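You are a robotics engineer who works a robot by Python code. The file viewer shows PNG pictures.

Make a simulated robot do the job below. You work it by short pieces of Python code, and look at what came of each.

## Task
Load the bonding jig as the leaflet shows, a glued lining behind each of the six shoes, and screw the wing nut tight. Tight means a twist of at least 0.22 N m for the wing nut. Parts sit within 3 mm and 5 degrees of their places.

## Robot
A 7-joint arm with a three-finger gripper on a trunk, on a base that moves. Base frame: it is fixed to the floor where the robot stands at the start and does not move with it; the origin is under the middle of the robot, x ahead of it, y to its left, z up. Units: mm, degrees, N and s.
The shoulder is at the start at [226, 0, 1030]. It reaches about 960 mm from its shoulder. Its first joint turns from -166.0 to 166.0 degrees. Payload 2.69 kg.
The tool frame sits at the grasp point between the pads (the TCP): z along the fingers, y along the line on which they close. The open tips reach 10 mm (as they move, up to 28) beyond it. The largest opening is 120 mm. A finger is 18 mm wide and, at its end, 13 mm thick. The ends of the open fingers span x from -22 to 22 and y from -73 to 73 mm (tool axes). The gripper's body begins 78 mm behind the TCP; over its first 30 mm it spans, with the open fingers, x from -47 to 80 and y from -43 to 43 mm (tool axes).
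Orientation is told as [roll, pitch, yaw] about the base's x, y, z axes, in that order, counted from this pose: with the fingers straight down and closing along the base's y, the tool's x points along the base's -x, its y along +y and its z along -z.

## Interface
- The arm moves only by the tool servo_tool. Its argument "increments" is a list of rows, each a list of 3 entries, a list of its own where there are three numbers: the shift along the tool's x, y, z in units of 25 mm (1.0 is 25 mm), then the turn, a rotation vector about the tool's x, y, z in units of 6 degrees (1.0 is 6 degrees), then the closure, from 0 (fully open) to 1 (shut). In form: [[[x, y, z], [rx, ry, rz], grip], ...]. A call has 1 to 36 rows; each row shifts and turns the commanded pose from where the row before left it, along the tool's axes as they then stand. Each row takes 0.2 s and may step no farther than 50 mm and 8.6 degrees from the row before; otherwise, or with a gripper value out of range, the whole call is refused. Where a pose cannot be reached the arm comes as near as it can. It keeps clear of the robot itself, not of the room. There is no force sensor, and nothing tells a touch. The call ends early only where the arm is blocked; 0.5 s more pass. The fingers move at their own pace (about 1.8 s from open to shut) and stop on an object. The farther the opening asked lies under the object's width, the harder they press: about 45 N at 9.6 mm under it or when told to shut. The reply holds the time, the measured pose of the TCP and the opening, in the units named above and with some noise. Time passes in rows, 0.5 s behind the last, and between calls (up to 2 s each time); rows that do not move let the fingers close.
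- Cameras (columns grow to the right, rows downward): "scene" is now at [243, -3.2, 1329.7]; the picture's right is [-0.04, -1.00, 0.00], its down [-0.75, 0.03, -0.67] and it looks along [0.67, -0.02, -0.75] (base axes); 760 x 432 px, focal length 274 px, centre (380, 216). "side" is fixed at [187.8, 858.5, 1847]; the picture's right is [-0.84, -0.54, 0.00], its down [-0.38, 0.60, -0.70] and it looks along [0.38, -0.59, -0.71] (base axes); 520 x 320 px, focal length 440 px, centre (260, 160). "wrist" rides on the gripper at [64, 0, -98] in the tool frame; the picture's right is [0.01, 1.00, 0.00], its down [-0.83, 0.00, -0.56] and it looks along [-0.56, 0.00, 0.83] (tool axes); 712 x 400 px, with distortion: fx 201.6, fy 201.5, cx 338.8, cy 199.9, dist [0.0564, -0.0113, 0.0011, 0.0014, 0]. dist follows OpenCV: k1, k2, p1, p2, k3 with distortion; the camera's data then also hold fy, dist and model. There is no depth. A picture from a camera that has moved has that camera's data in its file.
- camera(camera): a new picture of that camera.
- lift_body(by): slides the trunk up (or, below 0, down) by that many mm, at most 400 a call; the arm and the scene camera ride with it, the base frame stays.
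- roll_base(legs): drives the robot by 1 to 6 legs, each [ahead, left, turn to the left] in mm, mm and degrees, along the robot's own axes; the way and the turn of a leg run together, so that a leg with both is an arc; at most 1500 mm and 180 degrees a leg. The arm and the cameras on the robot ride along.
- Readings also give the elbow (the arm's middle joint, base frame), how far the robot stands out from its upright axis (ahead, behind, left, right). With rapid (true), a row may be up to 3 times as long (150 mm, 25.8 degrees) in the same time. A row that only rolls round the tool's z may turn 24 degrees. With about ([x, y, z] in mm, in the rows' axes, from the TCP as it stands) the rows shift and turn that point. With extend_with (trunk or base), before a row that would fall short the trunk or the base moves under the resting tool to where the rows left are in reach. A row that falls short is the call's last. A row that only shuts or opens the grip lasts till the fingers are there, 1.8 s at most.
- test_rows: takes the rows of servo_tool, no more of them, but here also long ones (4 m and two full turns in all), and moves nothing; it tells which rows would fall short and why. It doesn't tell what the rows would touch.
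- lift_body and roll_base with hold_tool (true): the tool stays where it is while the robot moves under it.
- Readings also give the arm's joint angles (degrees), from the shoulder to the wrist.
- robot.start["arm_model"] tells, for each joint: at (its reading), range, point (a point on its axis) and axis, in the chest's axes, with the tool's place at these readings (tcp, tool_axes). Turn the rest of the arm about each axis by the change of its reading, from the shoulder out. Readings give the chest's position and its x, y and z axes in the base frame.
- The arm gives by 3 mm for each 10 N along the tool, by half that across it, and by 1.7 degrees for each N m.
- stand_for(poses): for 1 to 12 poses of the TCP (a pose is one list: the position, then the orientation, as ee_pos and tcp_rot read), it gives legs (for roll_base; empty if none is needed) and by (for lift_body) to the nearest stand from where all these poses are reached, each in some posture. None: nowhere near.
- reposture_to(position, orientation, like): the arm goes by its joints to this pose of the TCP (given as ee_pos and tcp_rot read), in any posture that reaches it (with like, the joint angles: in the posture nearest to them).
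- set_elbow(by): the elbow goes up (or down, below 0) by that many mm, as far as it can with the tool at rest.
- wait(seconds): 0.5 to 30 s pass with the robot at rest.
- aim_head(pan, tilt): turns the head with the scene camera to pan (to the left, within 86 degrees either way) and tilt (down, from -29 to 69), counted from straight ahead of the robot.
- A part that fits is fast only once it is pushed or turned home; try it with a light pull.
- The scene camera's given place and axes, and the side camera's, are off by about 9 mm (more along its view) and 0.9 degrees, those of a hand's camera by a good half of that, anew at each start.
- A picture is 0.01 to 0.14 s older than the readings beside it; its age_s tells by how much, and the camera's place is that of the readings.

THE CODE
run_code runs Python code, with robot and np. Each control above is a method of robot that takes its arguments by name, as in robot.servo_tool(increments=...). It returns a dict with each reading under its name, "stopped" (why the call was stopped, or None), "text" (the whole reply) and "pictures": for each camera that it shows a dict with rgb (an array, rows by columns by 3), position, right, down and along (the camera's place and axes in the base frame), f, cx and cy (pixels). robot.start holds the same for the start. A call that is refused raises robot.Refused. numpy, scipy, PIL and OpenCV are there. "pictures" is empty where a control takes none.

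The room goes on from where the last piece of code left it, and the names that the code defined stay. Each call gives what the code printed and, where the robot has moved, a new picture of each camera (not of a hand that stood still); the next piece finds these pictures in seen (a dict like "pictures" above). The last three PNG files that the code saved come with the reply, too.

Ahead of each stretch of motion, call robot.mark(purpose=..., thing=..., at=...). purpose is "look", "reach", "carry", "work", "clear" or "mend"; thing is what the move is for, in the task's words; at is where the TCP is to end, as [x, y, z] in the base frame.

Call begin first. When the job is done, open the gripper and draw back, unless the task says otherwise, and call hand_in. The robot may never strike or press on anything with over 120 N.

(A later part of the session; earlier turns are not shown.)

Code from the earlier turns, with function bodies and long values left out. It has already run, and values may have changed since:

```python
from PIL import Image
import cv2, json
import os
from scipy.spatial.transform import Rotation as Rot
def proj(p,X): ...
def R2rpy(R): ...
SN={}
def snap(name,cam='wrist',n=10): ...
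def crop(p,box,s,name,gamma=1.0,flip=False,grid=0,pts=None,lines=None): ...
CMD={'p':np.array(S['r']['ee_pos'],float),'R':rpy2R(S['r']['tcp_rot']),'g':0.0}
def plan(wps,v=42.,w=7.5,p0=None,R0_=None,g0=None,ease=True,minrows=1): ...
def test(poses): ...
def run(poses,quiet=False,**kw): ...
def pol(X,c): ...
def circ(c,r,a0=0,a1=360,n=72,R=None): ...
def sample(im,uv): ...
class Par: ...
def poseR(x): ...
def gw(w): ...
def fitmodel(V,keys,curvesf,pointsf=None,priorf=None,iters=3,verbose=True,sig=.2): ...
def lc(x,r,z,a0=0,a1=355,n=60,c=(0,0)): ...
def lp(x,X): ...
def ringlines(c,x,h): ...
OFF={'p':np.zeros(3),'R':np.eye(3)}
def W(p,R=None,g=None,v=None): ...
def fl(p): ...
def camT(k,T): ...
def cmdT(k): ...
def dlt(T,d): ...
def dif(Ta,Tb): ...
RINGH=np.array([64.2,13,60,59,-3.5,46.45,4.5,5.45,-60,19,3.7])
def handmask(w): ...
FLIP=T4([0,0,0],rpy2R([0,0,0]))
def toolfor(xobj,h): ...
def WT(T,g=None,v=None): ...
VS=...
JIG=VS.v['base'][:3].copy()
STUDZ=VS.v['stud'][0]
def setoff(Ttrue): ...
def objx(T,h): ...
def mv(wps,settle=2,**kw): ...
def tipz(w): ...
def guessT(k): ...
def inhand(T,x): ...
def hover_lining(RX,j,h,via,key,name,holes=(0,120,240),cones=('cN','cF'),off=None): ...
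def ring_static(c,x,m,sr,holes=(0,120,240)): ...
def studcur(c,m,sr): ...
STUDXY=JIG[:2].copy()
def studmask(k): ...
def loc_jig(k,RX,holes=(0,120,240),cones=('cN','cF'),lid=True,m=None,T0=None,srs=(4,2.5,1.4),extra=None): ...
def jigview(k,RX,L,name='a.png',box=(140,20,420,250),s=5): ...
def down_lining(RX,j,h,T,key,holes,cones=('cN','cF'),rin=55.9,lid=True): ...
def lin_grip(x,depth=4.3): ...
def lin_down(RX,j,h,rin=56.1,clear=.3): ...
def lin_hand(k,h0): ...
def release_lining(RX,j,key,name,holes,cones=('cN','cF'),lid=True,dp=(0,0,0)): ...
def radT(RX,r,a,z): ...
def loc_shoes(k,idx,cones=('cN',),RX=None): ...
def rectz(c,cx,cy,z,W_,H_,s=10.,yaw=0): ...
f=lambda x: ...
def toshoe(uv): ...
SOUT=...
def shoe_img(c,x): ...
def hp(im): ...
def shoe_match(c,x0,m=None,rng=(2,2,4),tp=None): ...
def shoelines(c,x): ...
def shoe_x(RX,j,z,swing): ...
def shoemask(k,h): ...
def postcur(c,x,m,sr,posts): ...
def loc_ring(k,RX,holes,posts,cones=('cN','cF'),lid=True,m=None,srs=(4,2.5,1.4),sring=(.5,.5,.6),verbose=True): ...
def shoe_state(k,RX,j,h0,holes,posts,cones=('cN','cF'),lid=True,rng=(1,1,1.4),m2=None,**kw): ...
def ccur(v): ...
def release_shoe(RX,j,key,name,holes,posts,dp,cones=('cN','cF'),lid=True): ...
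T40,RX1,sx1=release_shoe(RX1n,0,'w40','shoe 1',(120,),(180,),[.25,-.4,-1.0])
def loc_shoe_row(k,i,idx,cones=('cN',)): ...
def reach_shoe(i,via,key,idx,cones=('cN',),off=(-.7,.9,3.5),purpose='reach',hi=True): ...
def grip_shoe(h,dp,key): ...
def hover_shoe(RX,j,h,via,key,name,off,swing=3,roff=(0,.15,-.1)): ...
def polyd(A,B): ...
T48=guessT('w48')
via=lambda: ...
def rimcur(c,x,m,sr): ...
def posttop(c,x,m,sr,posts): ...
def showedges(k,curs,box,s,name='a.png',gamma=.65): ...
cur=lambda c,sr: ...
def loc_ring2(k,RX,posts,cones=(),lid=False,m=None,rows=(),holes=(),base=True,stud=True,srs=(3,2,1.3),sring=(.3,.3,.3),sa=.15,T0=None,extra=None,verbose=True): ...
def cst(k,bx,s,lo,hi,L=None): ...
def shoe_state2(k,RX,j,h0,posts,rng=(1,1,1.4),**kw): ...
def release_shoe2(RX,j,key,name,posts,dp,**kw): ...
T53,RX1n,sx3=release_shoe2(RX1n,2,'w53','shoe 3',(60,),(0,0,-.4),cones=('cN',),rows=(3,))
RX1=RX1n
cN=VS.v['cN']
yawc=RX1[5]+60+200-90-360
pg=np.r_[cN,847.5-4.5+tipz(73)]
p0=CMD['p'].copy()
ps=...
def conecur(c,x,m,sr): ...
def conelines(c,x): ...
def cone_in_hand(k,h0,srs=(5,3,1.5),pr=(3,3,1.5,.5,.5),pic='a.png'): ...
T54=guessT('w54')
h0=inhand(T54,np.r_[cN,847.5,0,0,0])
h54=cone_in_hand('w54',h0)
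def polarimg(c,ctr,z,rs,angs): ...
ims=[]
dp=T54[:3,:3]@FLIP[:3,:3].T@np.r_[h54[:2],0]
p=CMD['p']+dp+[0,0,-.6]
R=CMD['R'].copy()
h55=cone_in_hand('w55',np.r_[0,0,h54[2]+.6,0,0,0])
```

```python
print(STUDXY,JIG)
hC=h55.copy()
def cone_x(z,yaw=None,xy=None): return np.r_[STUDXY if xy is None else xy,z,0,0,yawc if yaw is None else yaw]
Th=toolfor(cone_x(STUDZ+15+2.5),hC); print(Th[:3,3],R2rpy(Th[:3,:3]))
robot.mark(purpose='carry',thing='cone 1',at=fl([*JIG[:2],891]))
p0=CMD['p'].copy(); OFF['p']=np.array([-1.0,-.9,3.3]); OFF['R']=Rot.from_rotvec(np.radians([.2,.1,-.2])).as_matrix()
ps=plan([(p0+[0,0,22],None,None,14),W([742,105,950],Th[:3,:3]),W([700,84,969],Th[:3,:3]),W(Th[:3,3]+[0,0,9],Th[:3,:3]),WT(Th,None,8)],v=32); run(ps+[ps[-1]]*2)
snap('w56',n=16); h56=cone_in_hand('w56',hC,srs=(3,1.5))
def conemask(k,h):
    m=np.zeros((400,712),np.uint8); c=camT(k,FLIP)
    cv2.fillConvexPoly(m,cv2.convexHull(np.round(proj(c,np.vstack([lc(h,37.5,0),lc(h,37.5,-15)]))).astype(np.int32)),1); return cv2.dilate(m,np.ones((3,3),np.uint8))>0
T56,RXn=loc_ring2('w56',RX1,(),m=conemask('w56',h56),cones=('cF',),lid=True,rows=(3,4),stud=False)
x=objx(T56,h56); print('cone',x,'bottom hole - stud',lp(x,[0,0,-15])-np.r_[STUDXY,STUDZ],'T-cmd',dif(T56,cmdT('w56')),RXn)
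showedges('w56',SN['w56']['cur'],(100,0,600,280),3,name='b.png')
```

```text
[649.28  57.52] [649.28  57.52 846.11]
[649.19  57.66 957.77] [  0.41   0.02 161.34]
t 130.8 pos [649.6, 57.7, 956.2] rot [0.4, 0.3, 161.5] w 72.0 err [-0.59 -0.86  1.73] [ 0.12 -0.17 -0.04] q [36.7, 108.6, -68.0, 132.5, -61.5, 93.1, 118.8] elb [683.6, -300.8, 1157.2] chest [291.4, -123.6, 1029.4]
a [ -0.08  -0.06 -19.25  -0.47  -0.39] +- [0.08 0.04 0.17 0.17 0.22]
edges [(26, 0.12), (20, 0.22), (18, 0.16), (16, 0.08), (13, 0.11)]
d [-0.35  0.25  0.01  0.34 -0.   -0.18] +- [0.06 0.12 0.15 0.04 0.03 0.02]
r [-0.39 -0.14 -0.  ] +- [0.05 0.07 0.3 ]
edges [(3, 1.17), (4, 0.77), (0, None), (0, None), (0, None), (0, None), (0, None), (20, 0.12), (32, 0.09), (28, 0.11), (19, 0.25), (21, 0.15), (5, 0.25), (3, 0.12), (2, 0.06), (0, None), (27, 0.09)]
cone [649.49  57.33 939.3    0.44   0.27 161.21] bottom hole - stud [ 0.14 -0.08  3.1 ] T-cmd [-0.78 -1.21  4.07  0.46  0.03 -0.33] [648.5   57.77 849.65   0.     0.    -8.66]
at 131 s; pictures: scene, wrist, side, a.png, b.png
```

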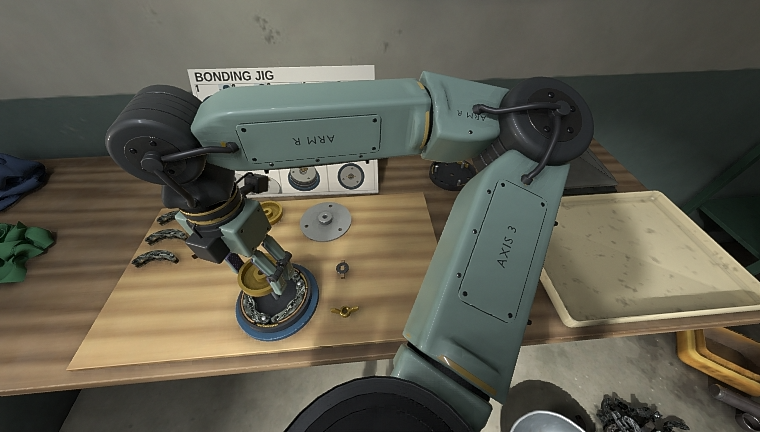

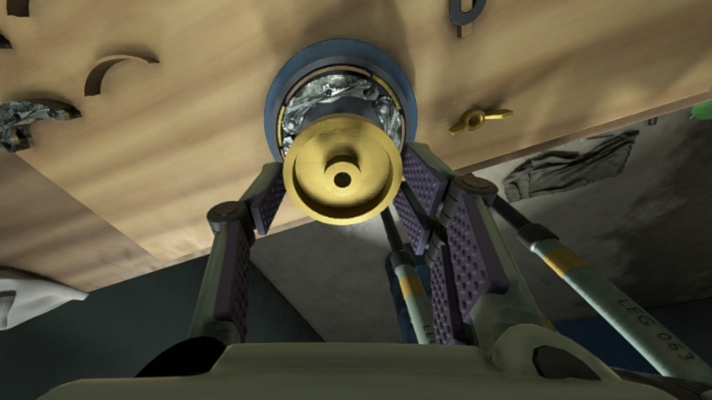

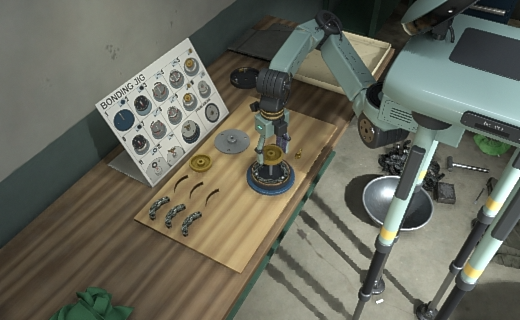

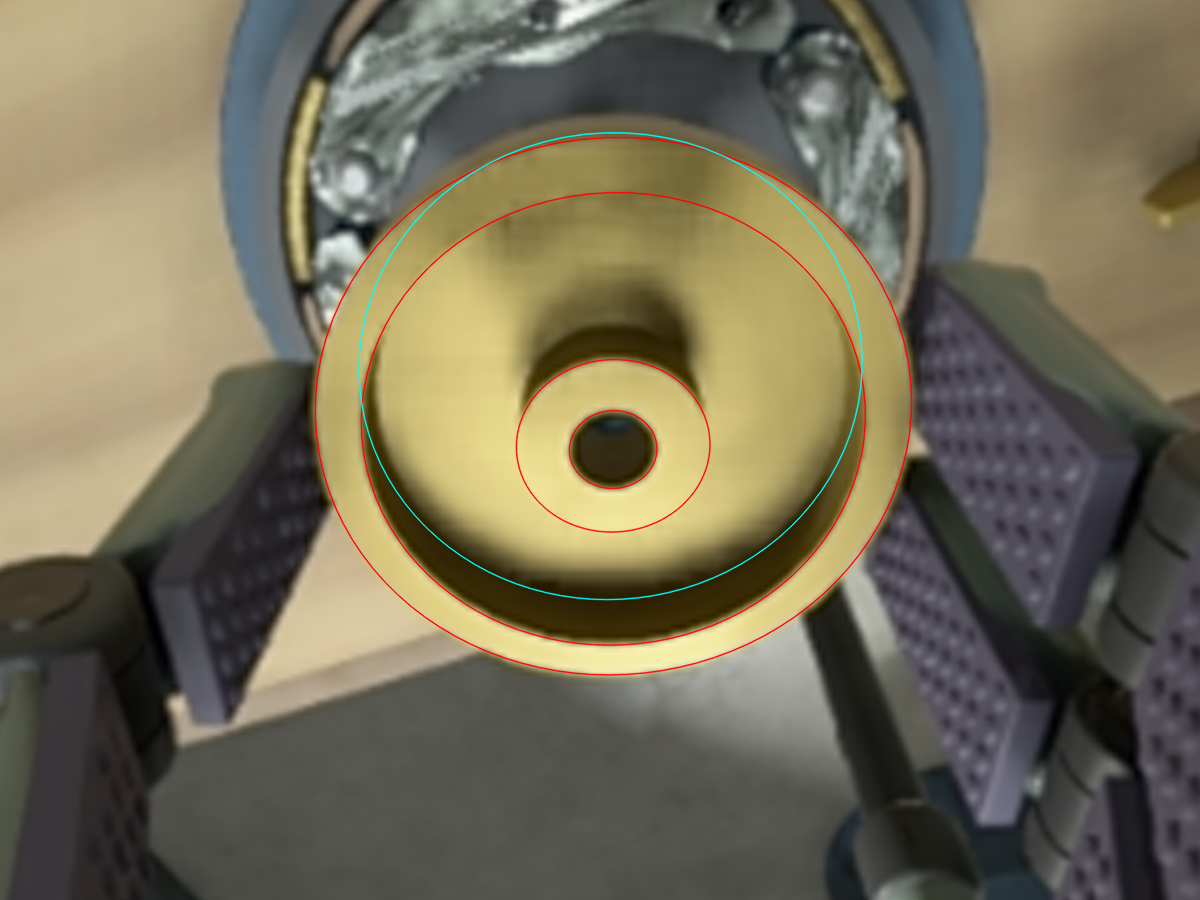

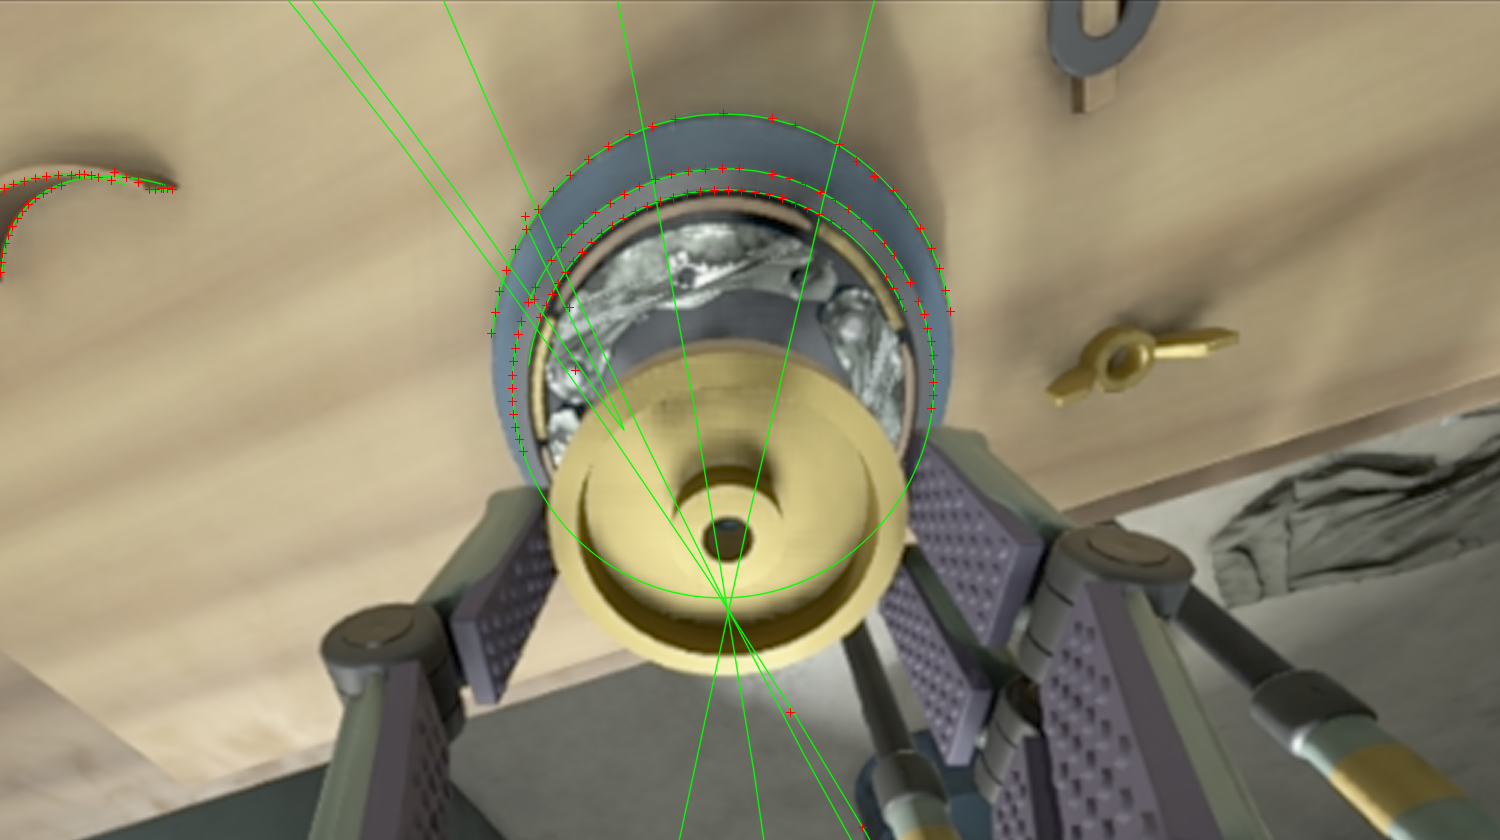

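```python
T56,RXn=loc_ring2('w56',RX1,(),m=conemask('w56',h56),rows=(3,),stud=False)
x=objx(T56,h56); print('cone',x,'bottom hole - stud',lp(x,[0,0,-15])-np.r_[STUDXY,STUDZ],'T-cmd',dif(T56,cmdT('w56')),RXn)
e=lp(x,[0,0,-15])-np.r_[STUDXY,STUDZ]
if np.linalg.norm(e[:2])<1.2:
    setoff(T56); hC=h56.copy(); hC[3:5]=(h55[3:5]+h56[3:5])/2
    mv([WT(toolfor(cone_x(STUDZ+15+1),hC),None,3),WT(toolfor(cone_x(STUDZ+15-6),hC),None,3)])
    snap('w57',n=12); h57=cone_in_hand('w57',hC,srs=(3,1.5))
    T57,RXn=loc_ring2('w57',RX1,(),m=conemask('w57',h57),rows=(3,),stud=False)
    x=objx(T57,h57); print('cone',x,'bottom hole - stud',lp(x,[0,0,-15])-np.r_[STUDXY,STUDZ],'T-cmd',dif(T57,cmdT('w57')),RXn)
```

```text
d [-0.54  0.54  0.06  0.21 -0.09 -0.21] +- [0.27 0.19 0.16 0.08 0.13 0.02]
r [-0.43 -0.09  0.  ] +- [0.07 0.07 0.3 ]
edges [(20, 0.1), (31, 0.09), (28, 0.12), (18, 0.13), (21, 0.13), (5, 0.37), (27, 0.12)]
cone [649.33  57.58 939.35   0.31   0.18 161.18] bottom hole - stud [0.01 0.13 3.15] T-cmd [-0.97 -0.93  4.13  0.33 -0.06 -0.36] [648.46  57.82 849.65   0.     0.    -8.66]
t 132.5 pos [648.9, 57.9, 945.7] rot [0.4, 0.3, 161.5] w 72.0 err [-1.23 -0.68  0.38] [ 0.34 -0.16 -0.2 ] q [36.7, 108.2, -69.2, 133.1, -62.6, 92.4, 118.9] elb [684.2, -298.5, 1153.5] chest [291.4, -123.6, 1029.4]
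a [ -0.07  -0.07 -19.25  -0.32  -0.32] +- [0.08 0.04 0.17 0.16 0.22]
edges [(25, 0.12), (20, 0.21), (19, 0.19), (16, 0.08), (14, 0.1)]
d [ 0.22  0.47  0.55  0.29 -0.08 -0.2 ] +- [0.23 0.16 0.15 0.07 0.12 0.02]
r [-0.41 -0.17  0.  ] +- [0.07 0.07 0.3 ]
edges [(19, 0.14), (36, 0.1), (27, 0.13), (19, 0.11), (21, 0.15), (5, 0.42), (30, 0.14)]
cone [649.74  57.49 930.79   0.2    0.11 161.2 ] bottom hole - stud [ 0.44  0.02 -5.41] T-cmd [-0.52 -1.07  4.73  0.61 -0.1  -0.5 ] [648.48  57.74 849.65   0.     0.    -8.66]
at 133 s; pictures: scene, wrist, side, a.png
```

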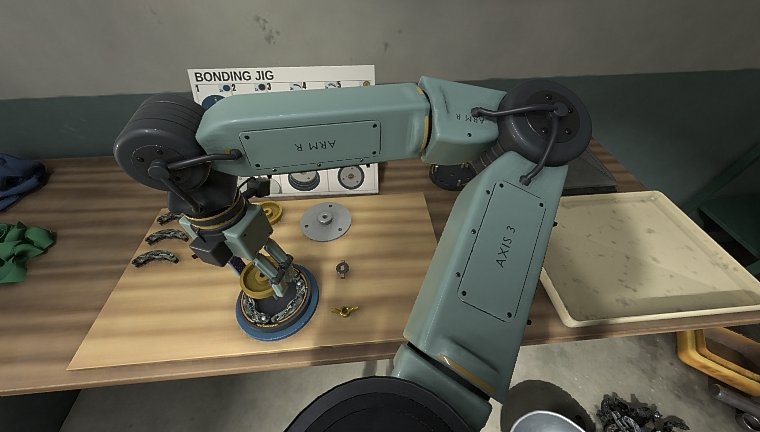

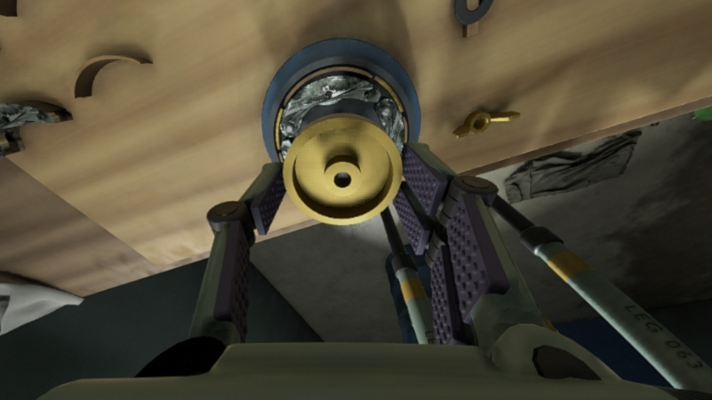

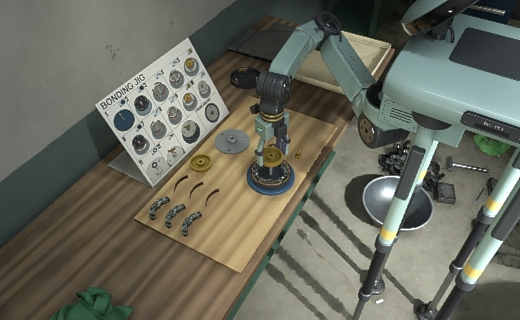

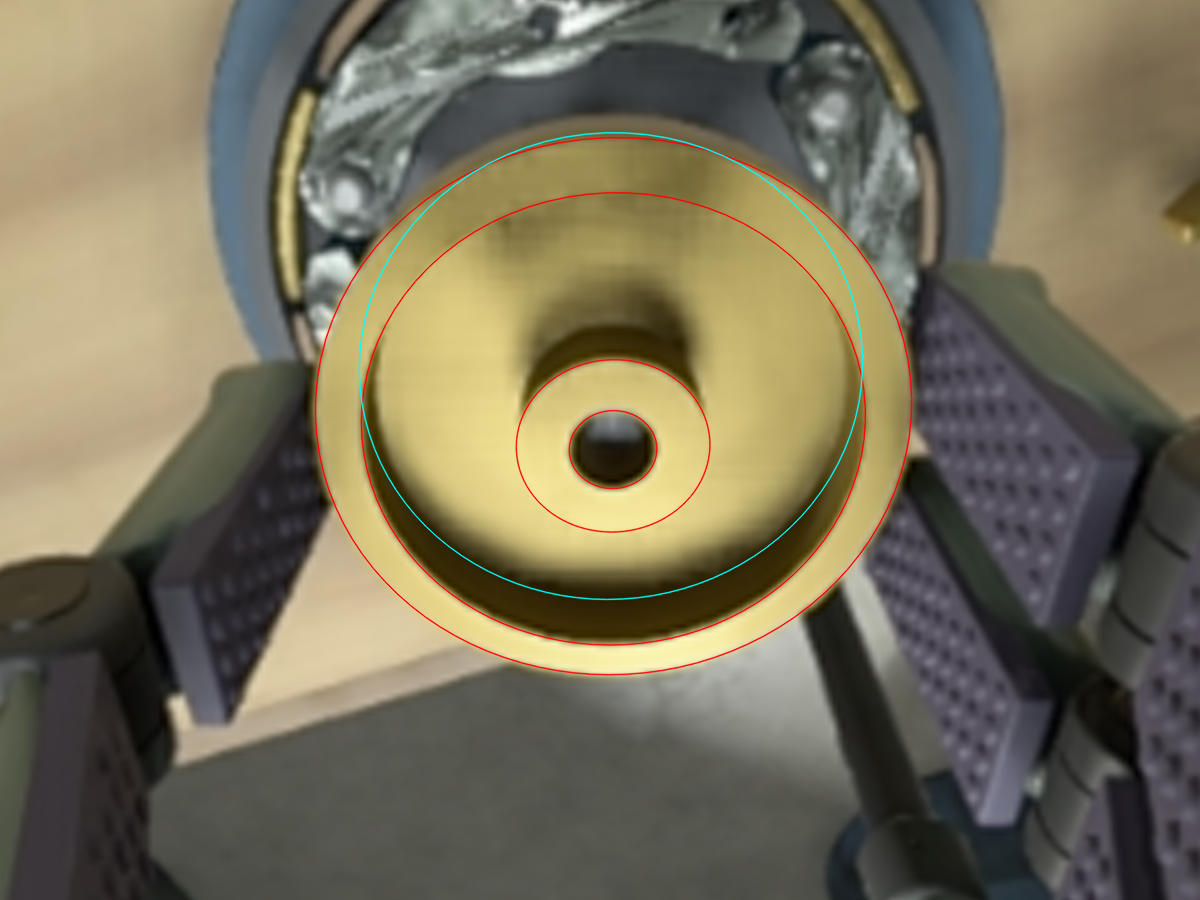

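```python
setoff(T57); OFF['p']+=[-.1,0,-.4]
xy=(STUDXY+RX1[:2])/2
mv([WT(toolfor(cone_x(STUDZ+15-22),hC),None,7),WT(toolfor(cone_x(RX1[2]+15+18,xy=xy),hC),None,11),WT(toolfor(cone_x(RX1[2]+15+8.5,xy=xy),hC),None,3.5)])
snap('w58',n=12); h58=cone_in_hand('w58',hC,srs=(3,1.5))
T58,RXn=loc_ring2('w58',RX1,(60,300),m=conemask('w58',h58),rows=(3,),stud=True)
x=objx(T58,h58); print('cone',x,'bottom over floor',x[2]-15-RX1[2],'T-cmd',dif(T58,cmdT('w58')),RXn)
c=camT('w58',T58); crop(SN['w58'],(220,30,470,260),5,'a.png',gamma=.75,lines=conelines(c,x)[:1]+ringlines(c,RXn,RINGH)[:2]);
```

```text
t 135.0 pos [647.7, 58.1, 891.7] rot [0.5, 0.3, 162.0] w 71.5 err [-1.88 -0.81  3.63] [ 0.52 -0.17  0.16] q [36.0, 105.1, -77.1, 136.9, -70.4, 88.0, 120.3] elb [693.3, -300.4, 1131.2] chest [291.8, -124.8, 1029.2]
a [ -0.19  -0.04 -17.82  -0.55   0.11] +- [0.09 0.04 0.21 0.17 0.3 ]
edges [(19, 0.52), (16, 0.12), (15, 0.14), (10, 0.11), (12, 0.15)]
d [-0.28  0.31  0.72  0.4  -0.11  0.03] +- [0.04 0.05 0.04 0.03 0.04 0.01]
r [-0.21 -0.2   0.32] +- [0.03 0.05 0.11]
edges [(33, 0.09), (40, 0.13), (30, 0.17), (7, 0.32), (8, 0.6), (17, 0.09), (7, 0.08), (5, 0.66), (10, 0.31), (30, 0.15)]
cone [648.5   57.48 876.74   0.33  -0.39 161.77] bottom over floor 12.086192316075199 T-cmd [-1.3  -1.36  6.48  0.93 -0.15 -0.07] [648.68  57.71 849.65   0.     0.    -8.34]
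at 135 s; pictures: scene, wrist, side, a.png
```

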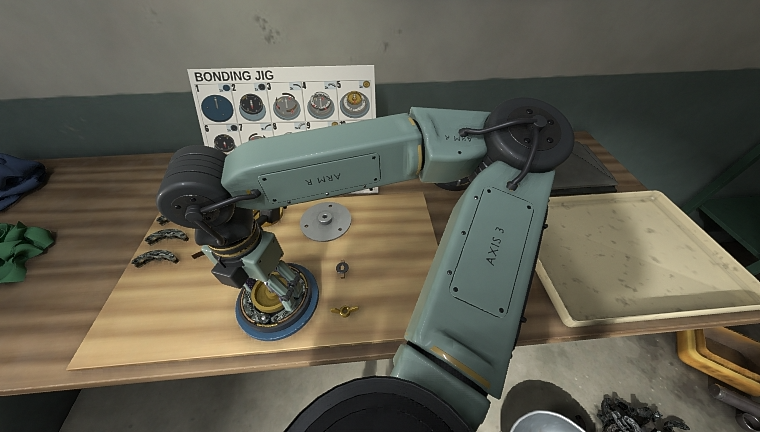

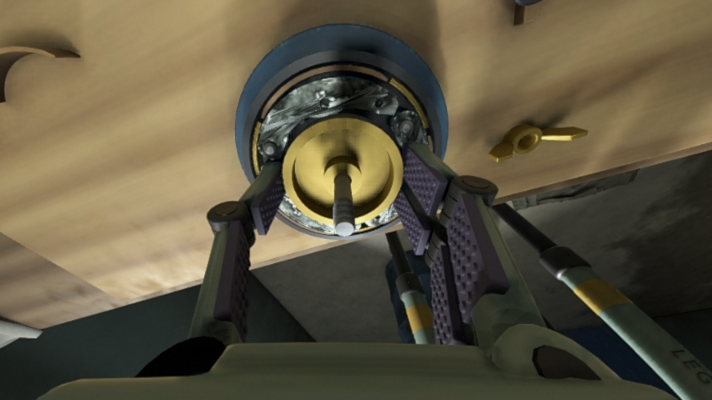

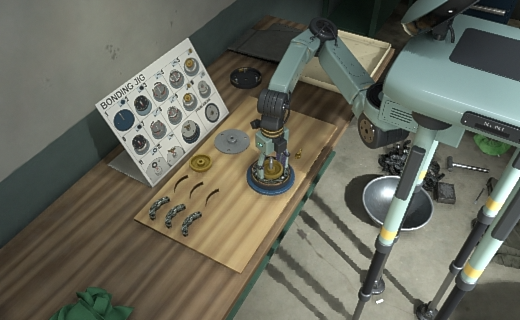

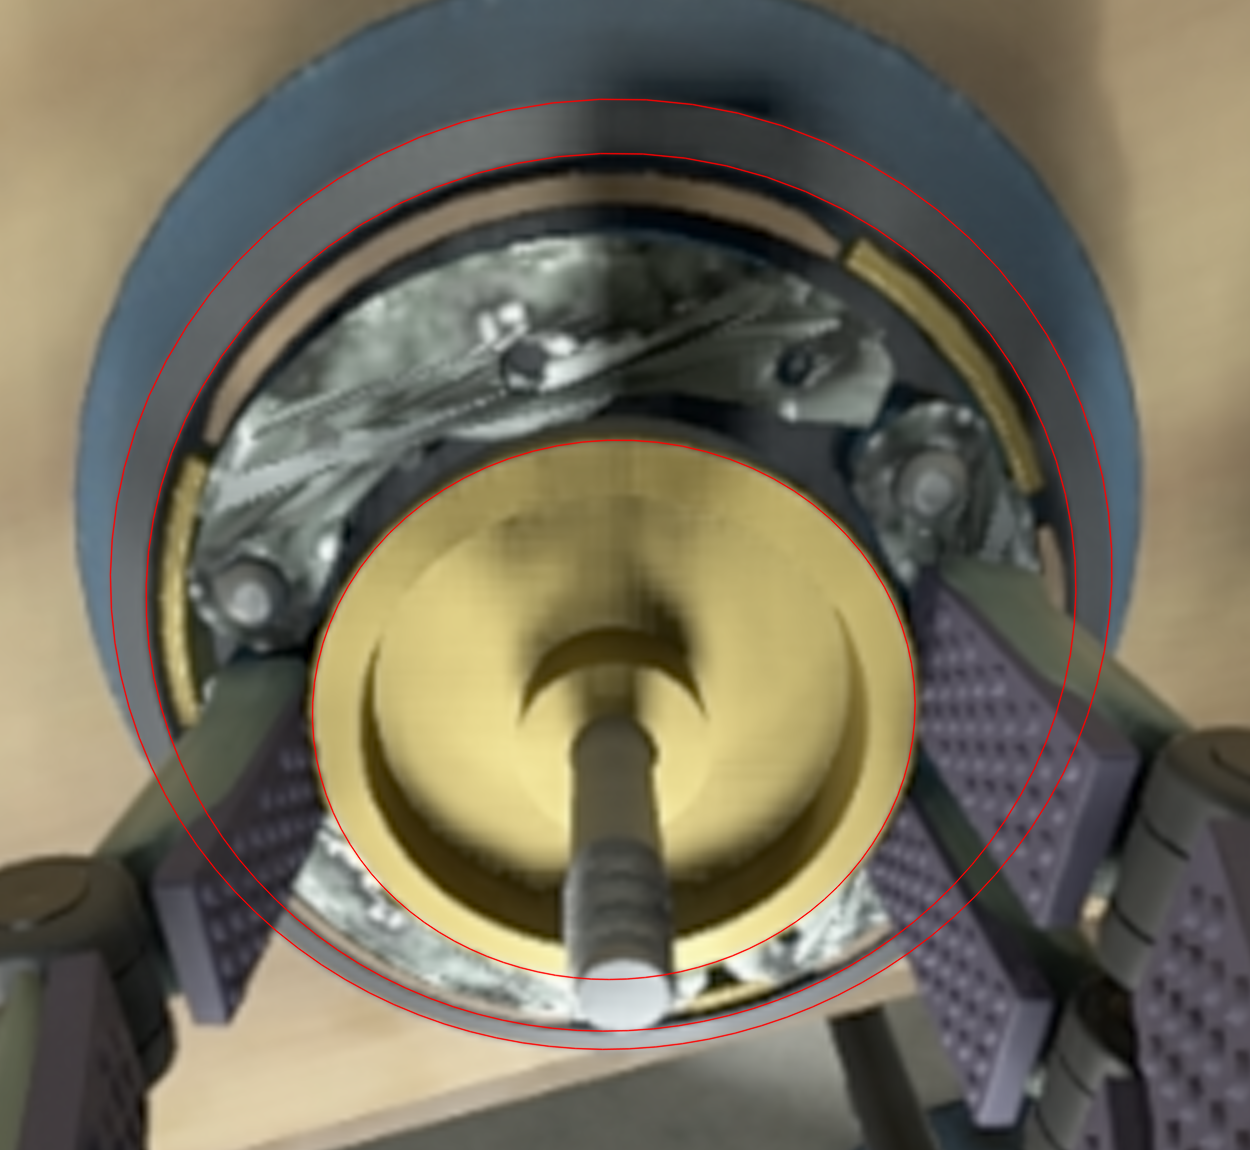

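```python
def cone_in_hand(k,h0,srs=(5,3,1.5),pr=(3,3,1.5,.5,.5),pic='a.png',m2=None):
    c=camT(k,FLIP); m=handmask(SN[k]['width']); Vv=Par(a=h0[:5])
    if m2 is not None: m=m|m2
    for sr in srs: fitmodel(Vv,['a'],lambda v:conecur(c,np.r_[v['a'],0],m,sr),None,lambda v:(v['a']-h0[:5])/np.array(pr),iters=2,verbose=sr==srs[-1])
    h=np.r_[Vv.v['a'],0]
    if pic: crop(SN[k],(220,90,460,270),5,pic,gamma=.8,lines=conelines(c,h))
    return h
setoff(T58)
def studmask2(k,z0):
    c=camT(k,SN[k].get('T',guessT(k))); m=np.zeros((400,712),np.uint8)
    cv2.fillConvexPoly(m,cv2.convexHull(np.round(proj(c,np.vstack([circ([*JIG[:2],z],6.8) for z in (z0,922)]))).astype(np.int32)),1); return m>0
h58=cone_in_hand('w58',hC,srs=(3,1.5),m2=studmask2('w58',876),pic=None); x=objx(T58,h58); print(x,x[2]-15-RX1[2])
m=handmask(72)|conemask('w58',h58)
for kk,TT,mm in (('w58',T58,m),('w57',T57,handmask(72)|conemask('w57',h57))):
    cc=camT(kk,TT); s1=shoe_match(cc,sx1,m=mm,rng=(1,1,2.7)); print(kk,s1-shoe_x(RXn,0,0,0))
s1=shoe_match(c,sx1,m=m,rng=(1,1,2.7))
a=crop(SN['w58'],(280,50,410,140),10,'a.png',gamma=.6,lines=shoelines(c,s1)[:1]+[(proj(c,lc(RXn,36.4,z,-40,50)),col) for z,col in ((14.9,(0,255,0)),(10,(0,255,255)))]); b=crop(SN['w58'],(280,50,410,140),10,'a.png',gamma=.6); Image.fromarray(np.vstack([a,b])).save('a.png')
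```

```text
a [ -0.16  -0.02 -17.92  -0.56  -0.01] +- [0.09 0.05 0.22 0.18 0.32]
edges [(16, 0.29), (13, 0.1), (15, 0.13), (0, None), (6, 0.13)]
[648.47  57.47 876.64   0.38  -0.27 161.77] 11.984241828764198
shoe match 0.81 [678.35  93.81 849.65   0.     0.    48.97]
w58 [ 0.85 -0.34  0.    0.    0.   -2.69]
shoe match 0.85 [677.93  93.84 849.65   0.     0.    48.81]
w57 [ 0.43 -0.3   0.    0.    0.   -2.84]
shoe match 0.81 [678.35  93.81 849.65   0.     0.    48.97]
at 135 s; pictures: a.png
```

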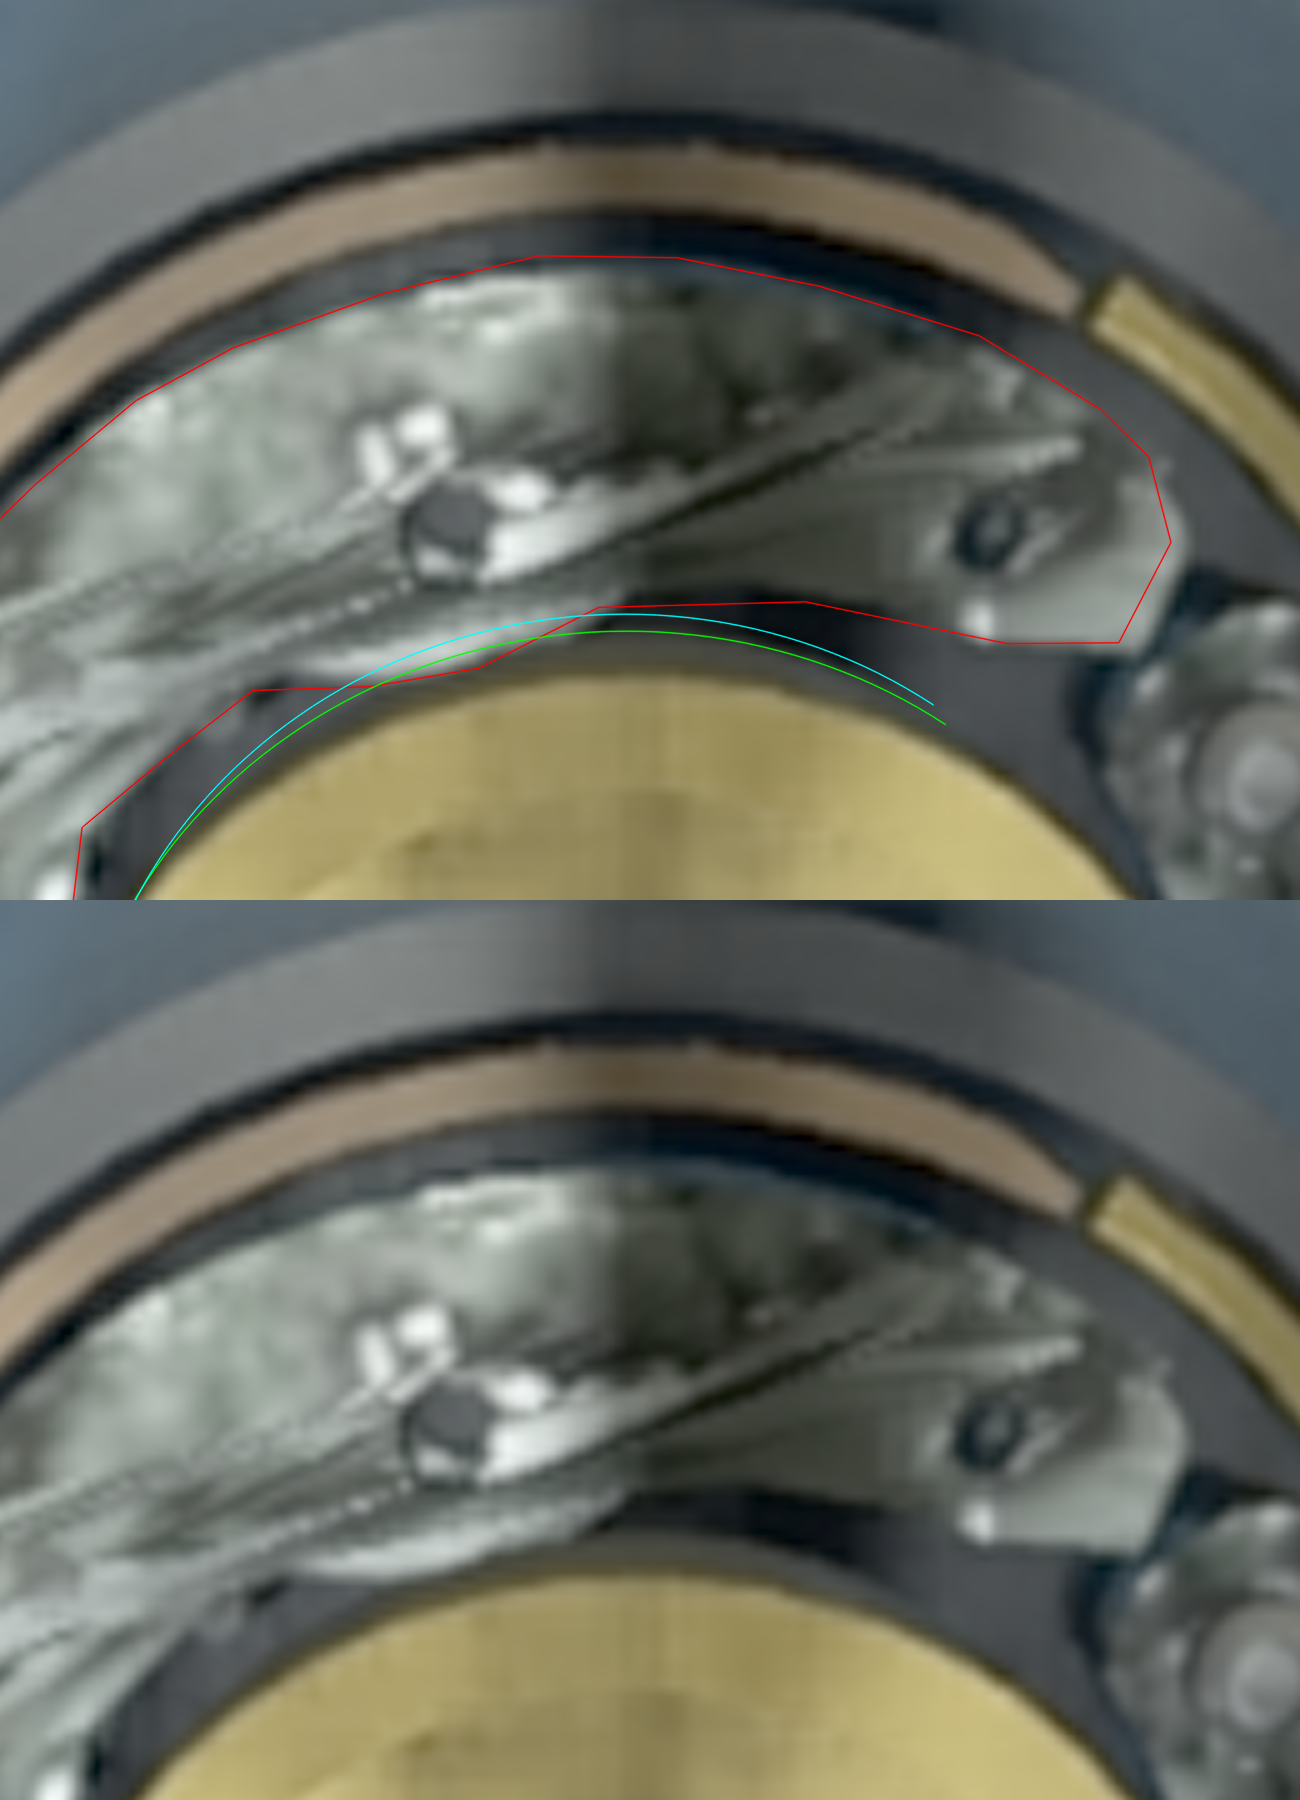

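```python
robot.mark(purpose='work',thing='cone 1',at=fl([*JIG[:2],891]))
p,R,g=CMD['p'].copy(),CMD['R'].copy(),CMD['g']
Rz=lambda a:Rot.from_euler('z',a,degrees=True).as_matrix()
run([(p,Rz(2.2)@R,g),(p,Rz(4.5)@R,g),(p,Rz(4.5)@R,g),(p,Rz(1)@R,g),(p,Rz(-2.5)@R,g),(p,Rz(-2.5)@R,g),(p,Rz(1)@R,g),(p,Rz(1)@R,g)])
snap('w59',n=14); OFF['p'][2]=5
T59,RXn=loc_ring2('w59',RX1,(60,300),m=conemask('w59',h58),rows=(3,),stud=True)
h59=cone_in_hand('w59',h58,srs=(3,1.5),m2=studmask2('w59',876),pic=None); x=objx(T59,h59); print('cone',x,'bottom over floor',x[2]-15-RX1[2],'T-cmd',dif(T59,cmdT('w59')),RXn)
c=camT('w59',T59); s1=shoe_match(c,sx1,m=handmask(72)|conemask('w59',h59),rng=(1,1,2.7)); print(s1-shoe_x(RXn,0,0,0))
crop(SN['w59'],(220,30,470,260),5,'a.png',gamma=.7);
```

```text
t 136.8 pos [647.5, 58.8, 890.9] rot [0.3, 0.1, 162.3] w 71.5 err [-2.08 -0.11  2.83] [ 0.78 -0.04 -0.54] q [36.2, 105.2, -77.2, 136.9, -70.4, 87.7, 119.8] elb [690.7, -299.8, 1134.4] chest [292.0, -124.6, 1029.1]
d [ 1.11  0.34  0.7   0.06 -0.14 -0.07] +- [0.04 0.06 0.04 0.05 0.04 0.02]
r [-0.19 -0.22  1.31] +- [0.03 0.04 0.12]
edges [(33, 0.06), (40, 0.14), (30, 0.14), (5, 0.5), (8, 0.48), (8, 0.25), (8, 0.2), (3, 0.59), (10, 0.17), (29, 0.12)]
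a [ -0.33  -0.02 -17.66  -0.56   0.04] +- [0.11 0.06 0.24 0.21 0.31]
edges [(16, 0.21), (14, 0.12), (15, 0.09), (0, None), (6, 0.13)]
cone [649.96  57.77 876.82   0.28  -0.33 162.33] bottom over floor 12.167418442910389 T-cmd [ 0.02 -0.98  6.41  0.85 -0.15 -0.51] [648.7   57.69 849.65   0.     0.    -7.35]
shoe match 0.81 [678.02  94.44 849.65   0.     0.    51.65]
[ 1.14 -0.19  0.    0.    0.   -1.  ]
at 137 s; pictures: scene, wrist, side, a.png
```

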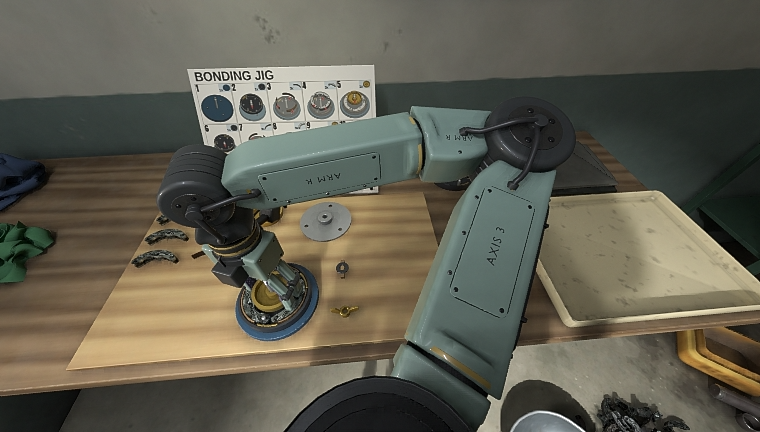

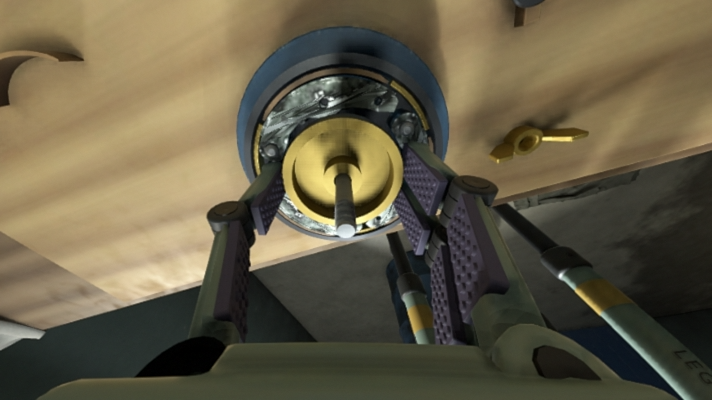

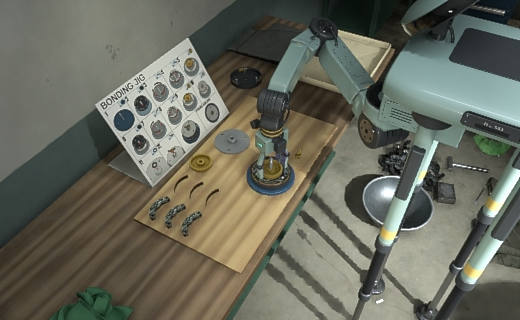

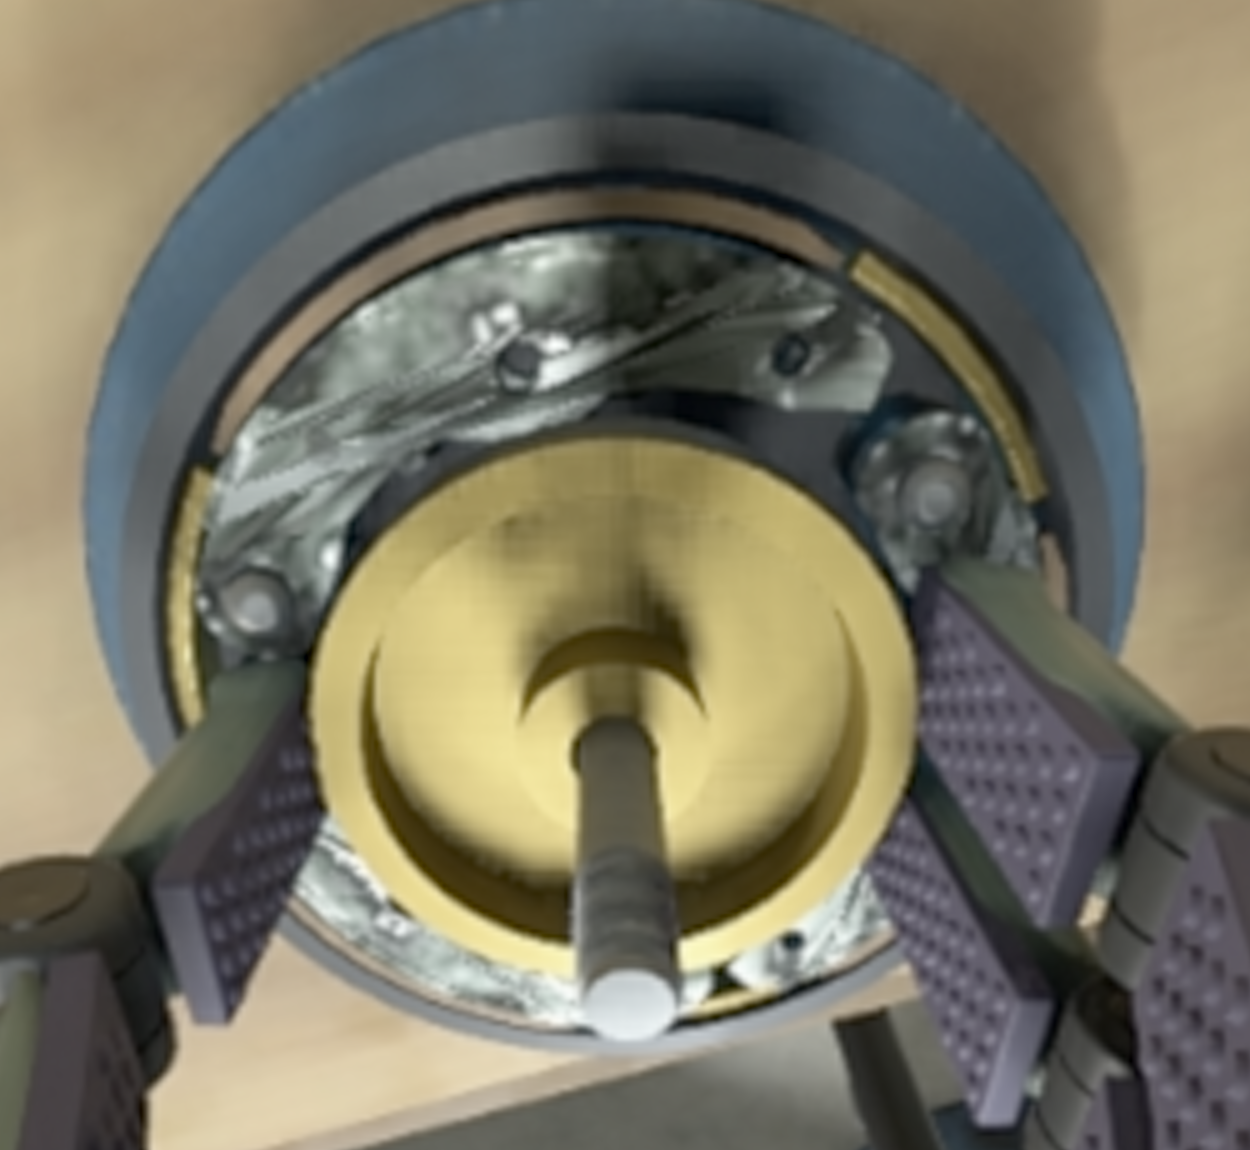

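```python
cw=camT('w48',T48)
a=crop(SN['w48'],(460,40,712,220),6,'a.png',gamma=.6)
c=camT('w59',T59)
L=[]
for j in (1,2):
    L+=shoelines(c,shoe_x(RXn,j,0,0))[:1]
b=crop(SN['w59'],(265,180,415,250),10,'b.png',gamma=1.2,lines=L); b2=crop(SN['w59'],(265,180,415,250),10,'b.png',gamma=1.2); Image.fromarray(np.vstack([b,b2])).save('b.png')
print(SOUT); print(pol(lp(shoe_x(RXn,0,0,0),SOUT),RXn))
```

```text
[[  8.08  -5.87  14.9 ]
 [  7.45 -10.76  14.9 ]
 [  5.82 -16.7   14.9 ]
 [  3.14 -22.7   14.9 ]
 [ -0.3  -28.84  14.9 ]
 [ -4.15 -34.74  14.9 ]
 [ -8.13 -39.07  14.9 ]
 [-14.48 -44.4   14.9 ]
 [-21.23 -49.06  14.9 ]
 [-27.72 -51.75  14.9 ]
 [-34.93 -53.49  14.9 ]
 [-43.58 -54.79  14.9 ]
 [-51.11 -54.37  14.9 ]
 [-54.7  -53.45  14.9 ]
 [-58.05 -50.41  14.9 ]
 [-58.16 -44.98  14.9 ]
 [-52.41 -42.54  14.9 ]
 [-40.99 -40.06  14.9 ]
 [-30.49 -35.29  14.9 ]
 [-25.52 -29.75  14.9 ]
 [-20.2  -26.39  14.9 ]
 [-14.11 -23.52  14.9 ]
 [-10.31 -17.52  14.9 ]
 [ -7.19 -12.24  14.9 ]
 [ -7.87  -7.51  14.9 ]
 [ -6.98  -1.5   14.9 ]
 [ -6.84   3.12  14.9 ]
 [ -4.42   7.07  14.9 ]
 [  0.89   7.91  14.9 ]
 [  6.47   5.33  14.9 ]
 [  8.14   1.59  14.9 ]
 [  7.7   -3.21  14.9 ]
 [  8.08  -5.87  14.9 ]]
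[[ 54.84  46.51]
 [ 54.97  41.36]
 [ 54.87  34.93]
 [ 54.54  28.06]
 [ 54.42  20.65]
 [ 54.74  13.26]
 [ 54.72   7.1 ]
 [ 54.71  -1.59]
 [ 55.17 -10.14]
 [ 55.04 -17.45]
 [ 54.72 -25.2 ]
 [ 54.86 -34.35]
 [ 54.57 -42.25]
 [ 54.08 -46.12]
 [ 51.73 -50.3 ]
 [ 46.48 -51.94]
 [ 42.95 -45.32]
 [ 40.43 -29.58]
 [ 38.73 -13.02]
 [ 36.37  -2.21]
 [ 37.22   7.5 ]
 [ 39.99  16.63]
 [ 40.17  26.79]
 [ 41.12  35.33]
 [ 39.3   41.64]
 [ 39.5   50.47]
 [ 39.73  57.15]
 [ 42.62  62.2 ]
 [ 48.    62.13]
 [ 53.19  58.41]
 [ 54.61  54.32]
 [ 54.25  49.26]
 [ 54.84  46.51]]
at 137 s; pictures: a.png, b.png
```

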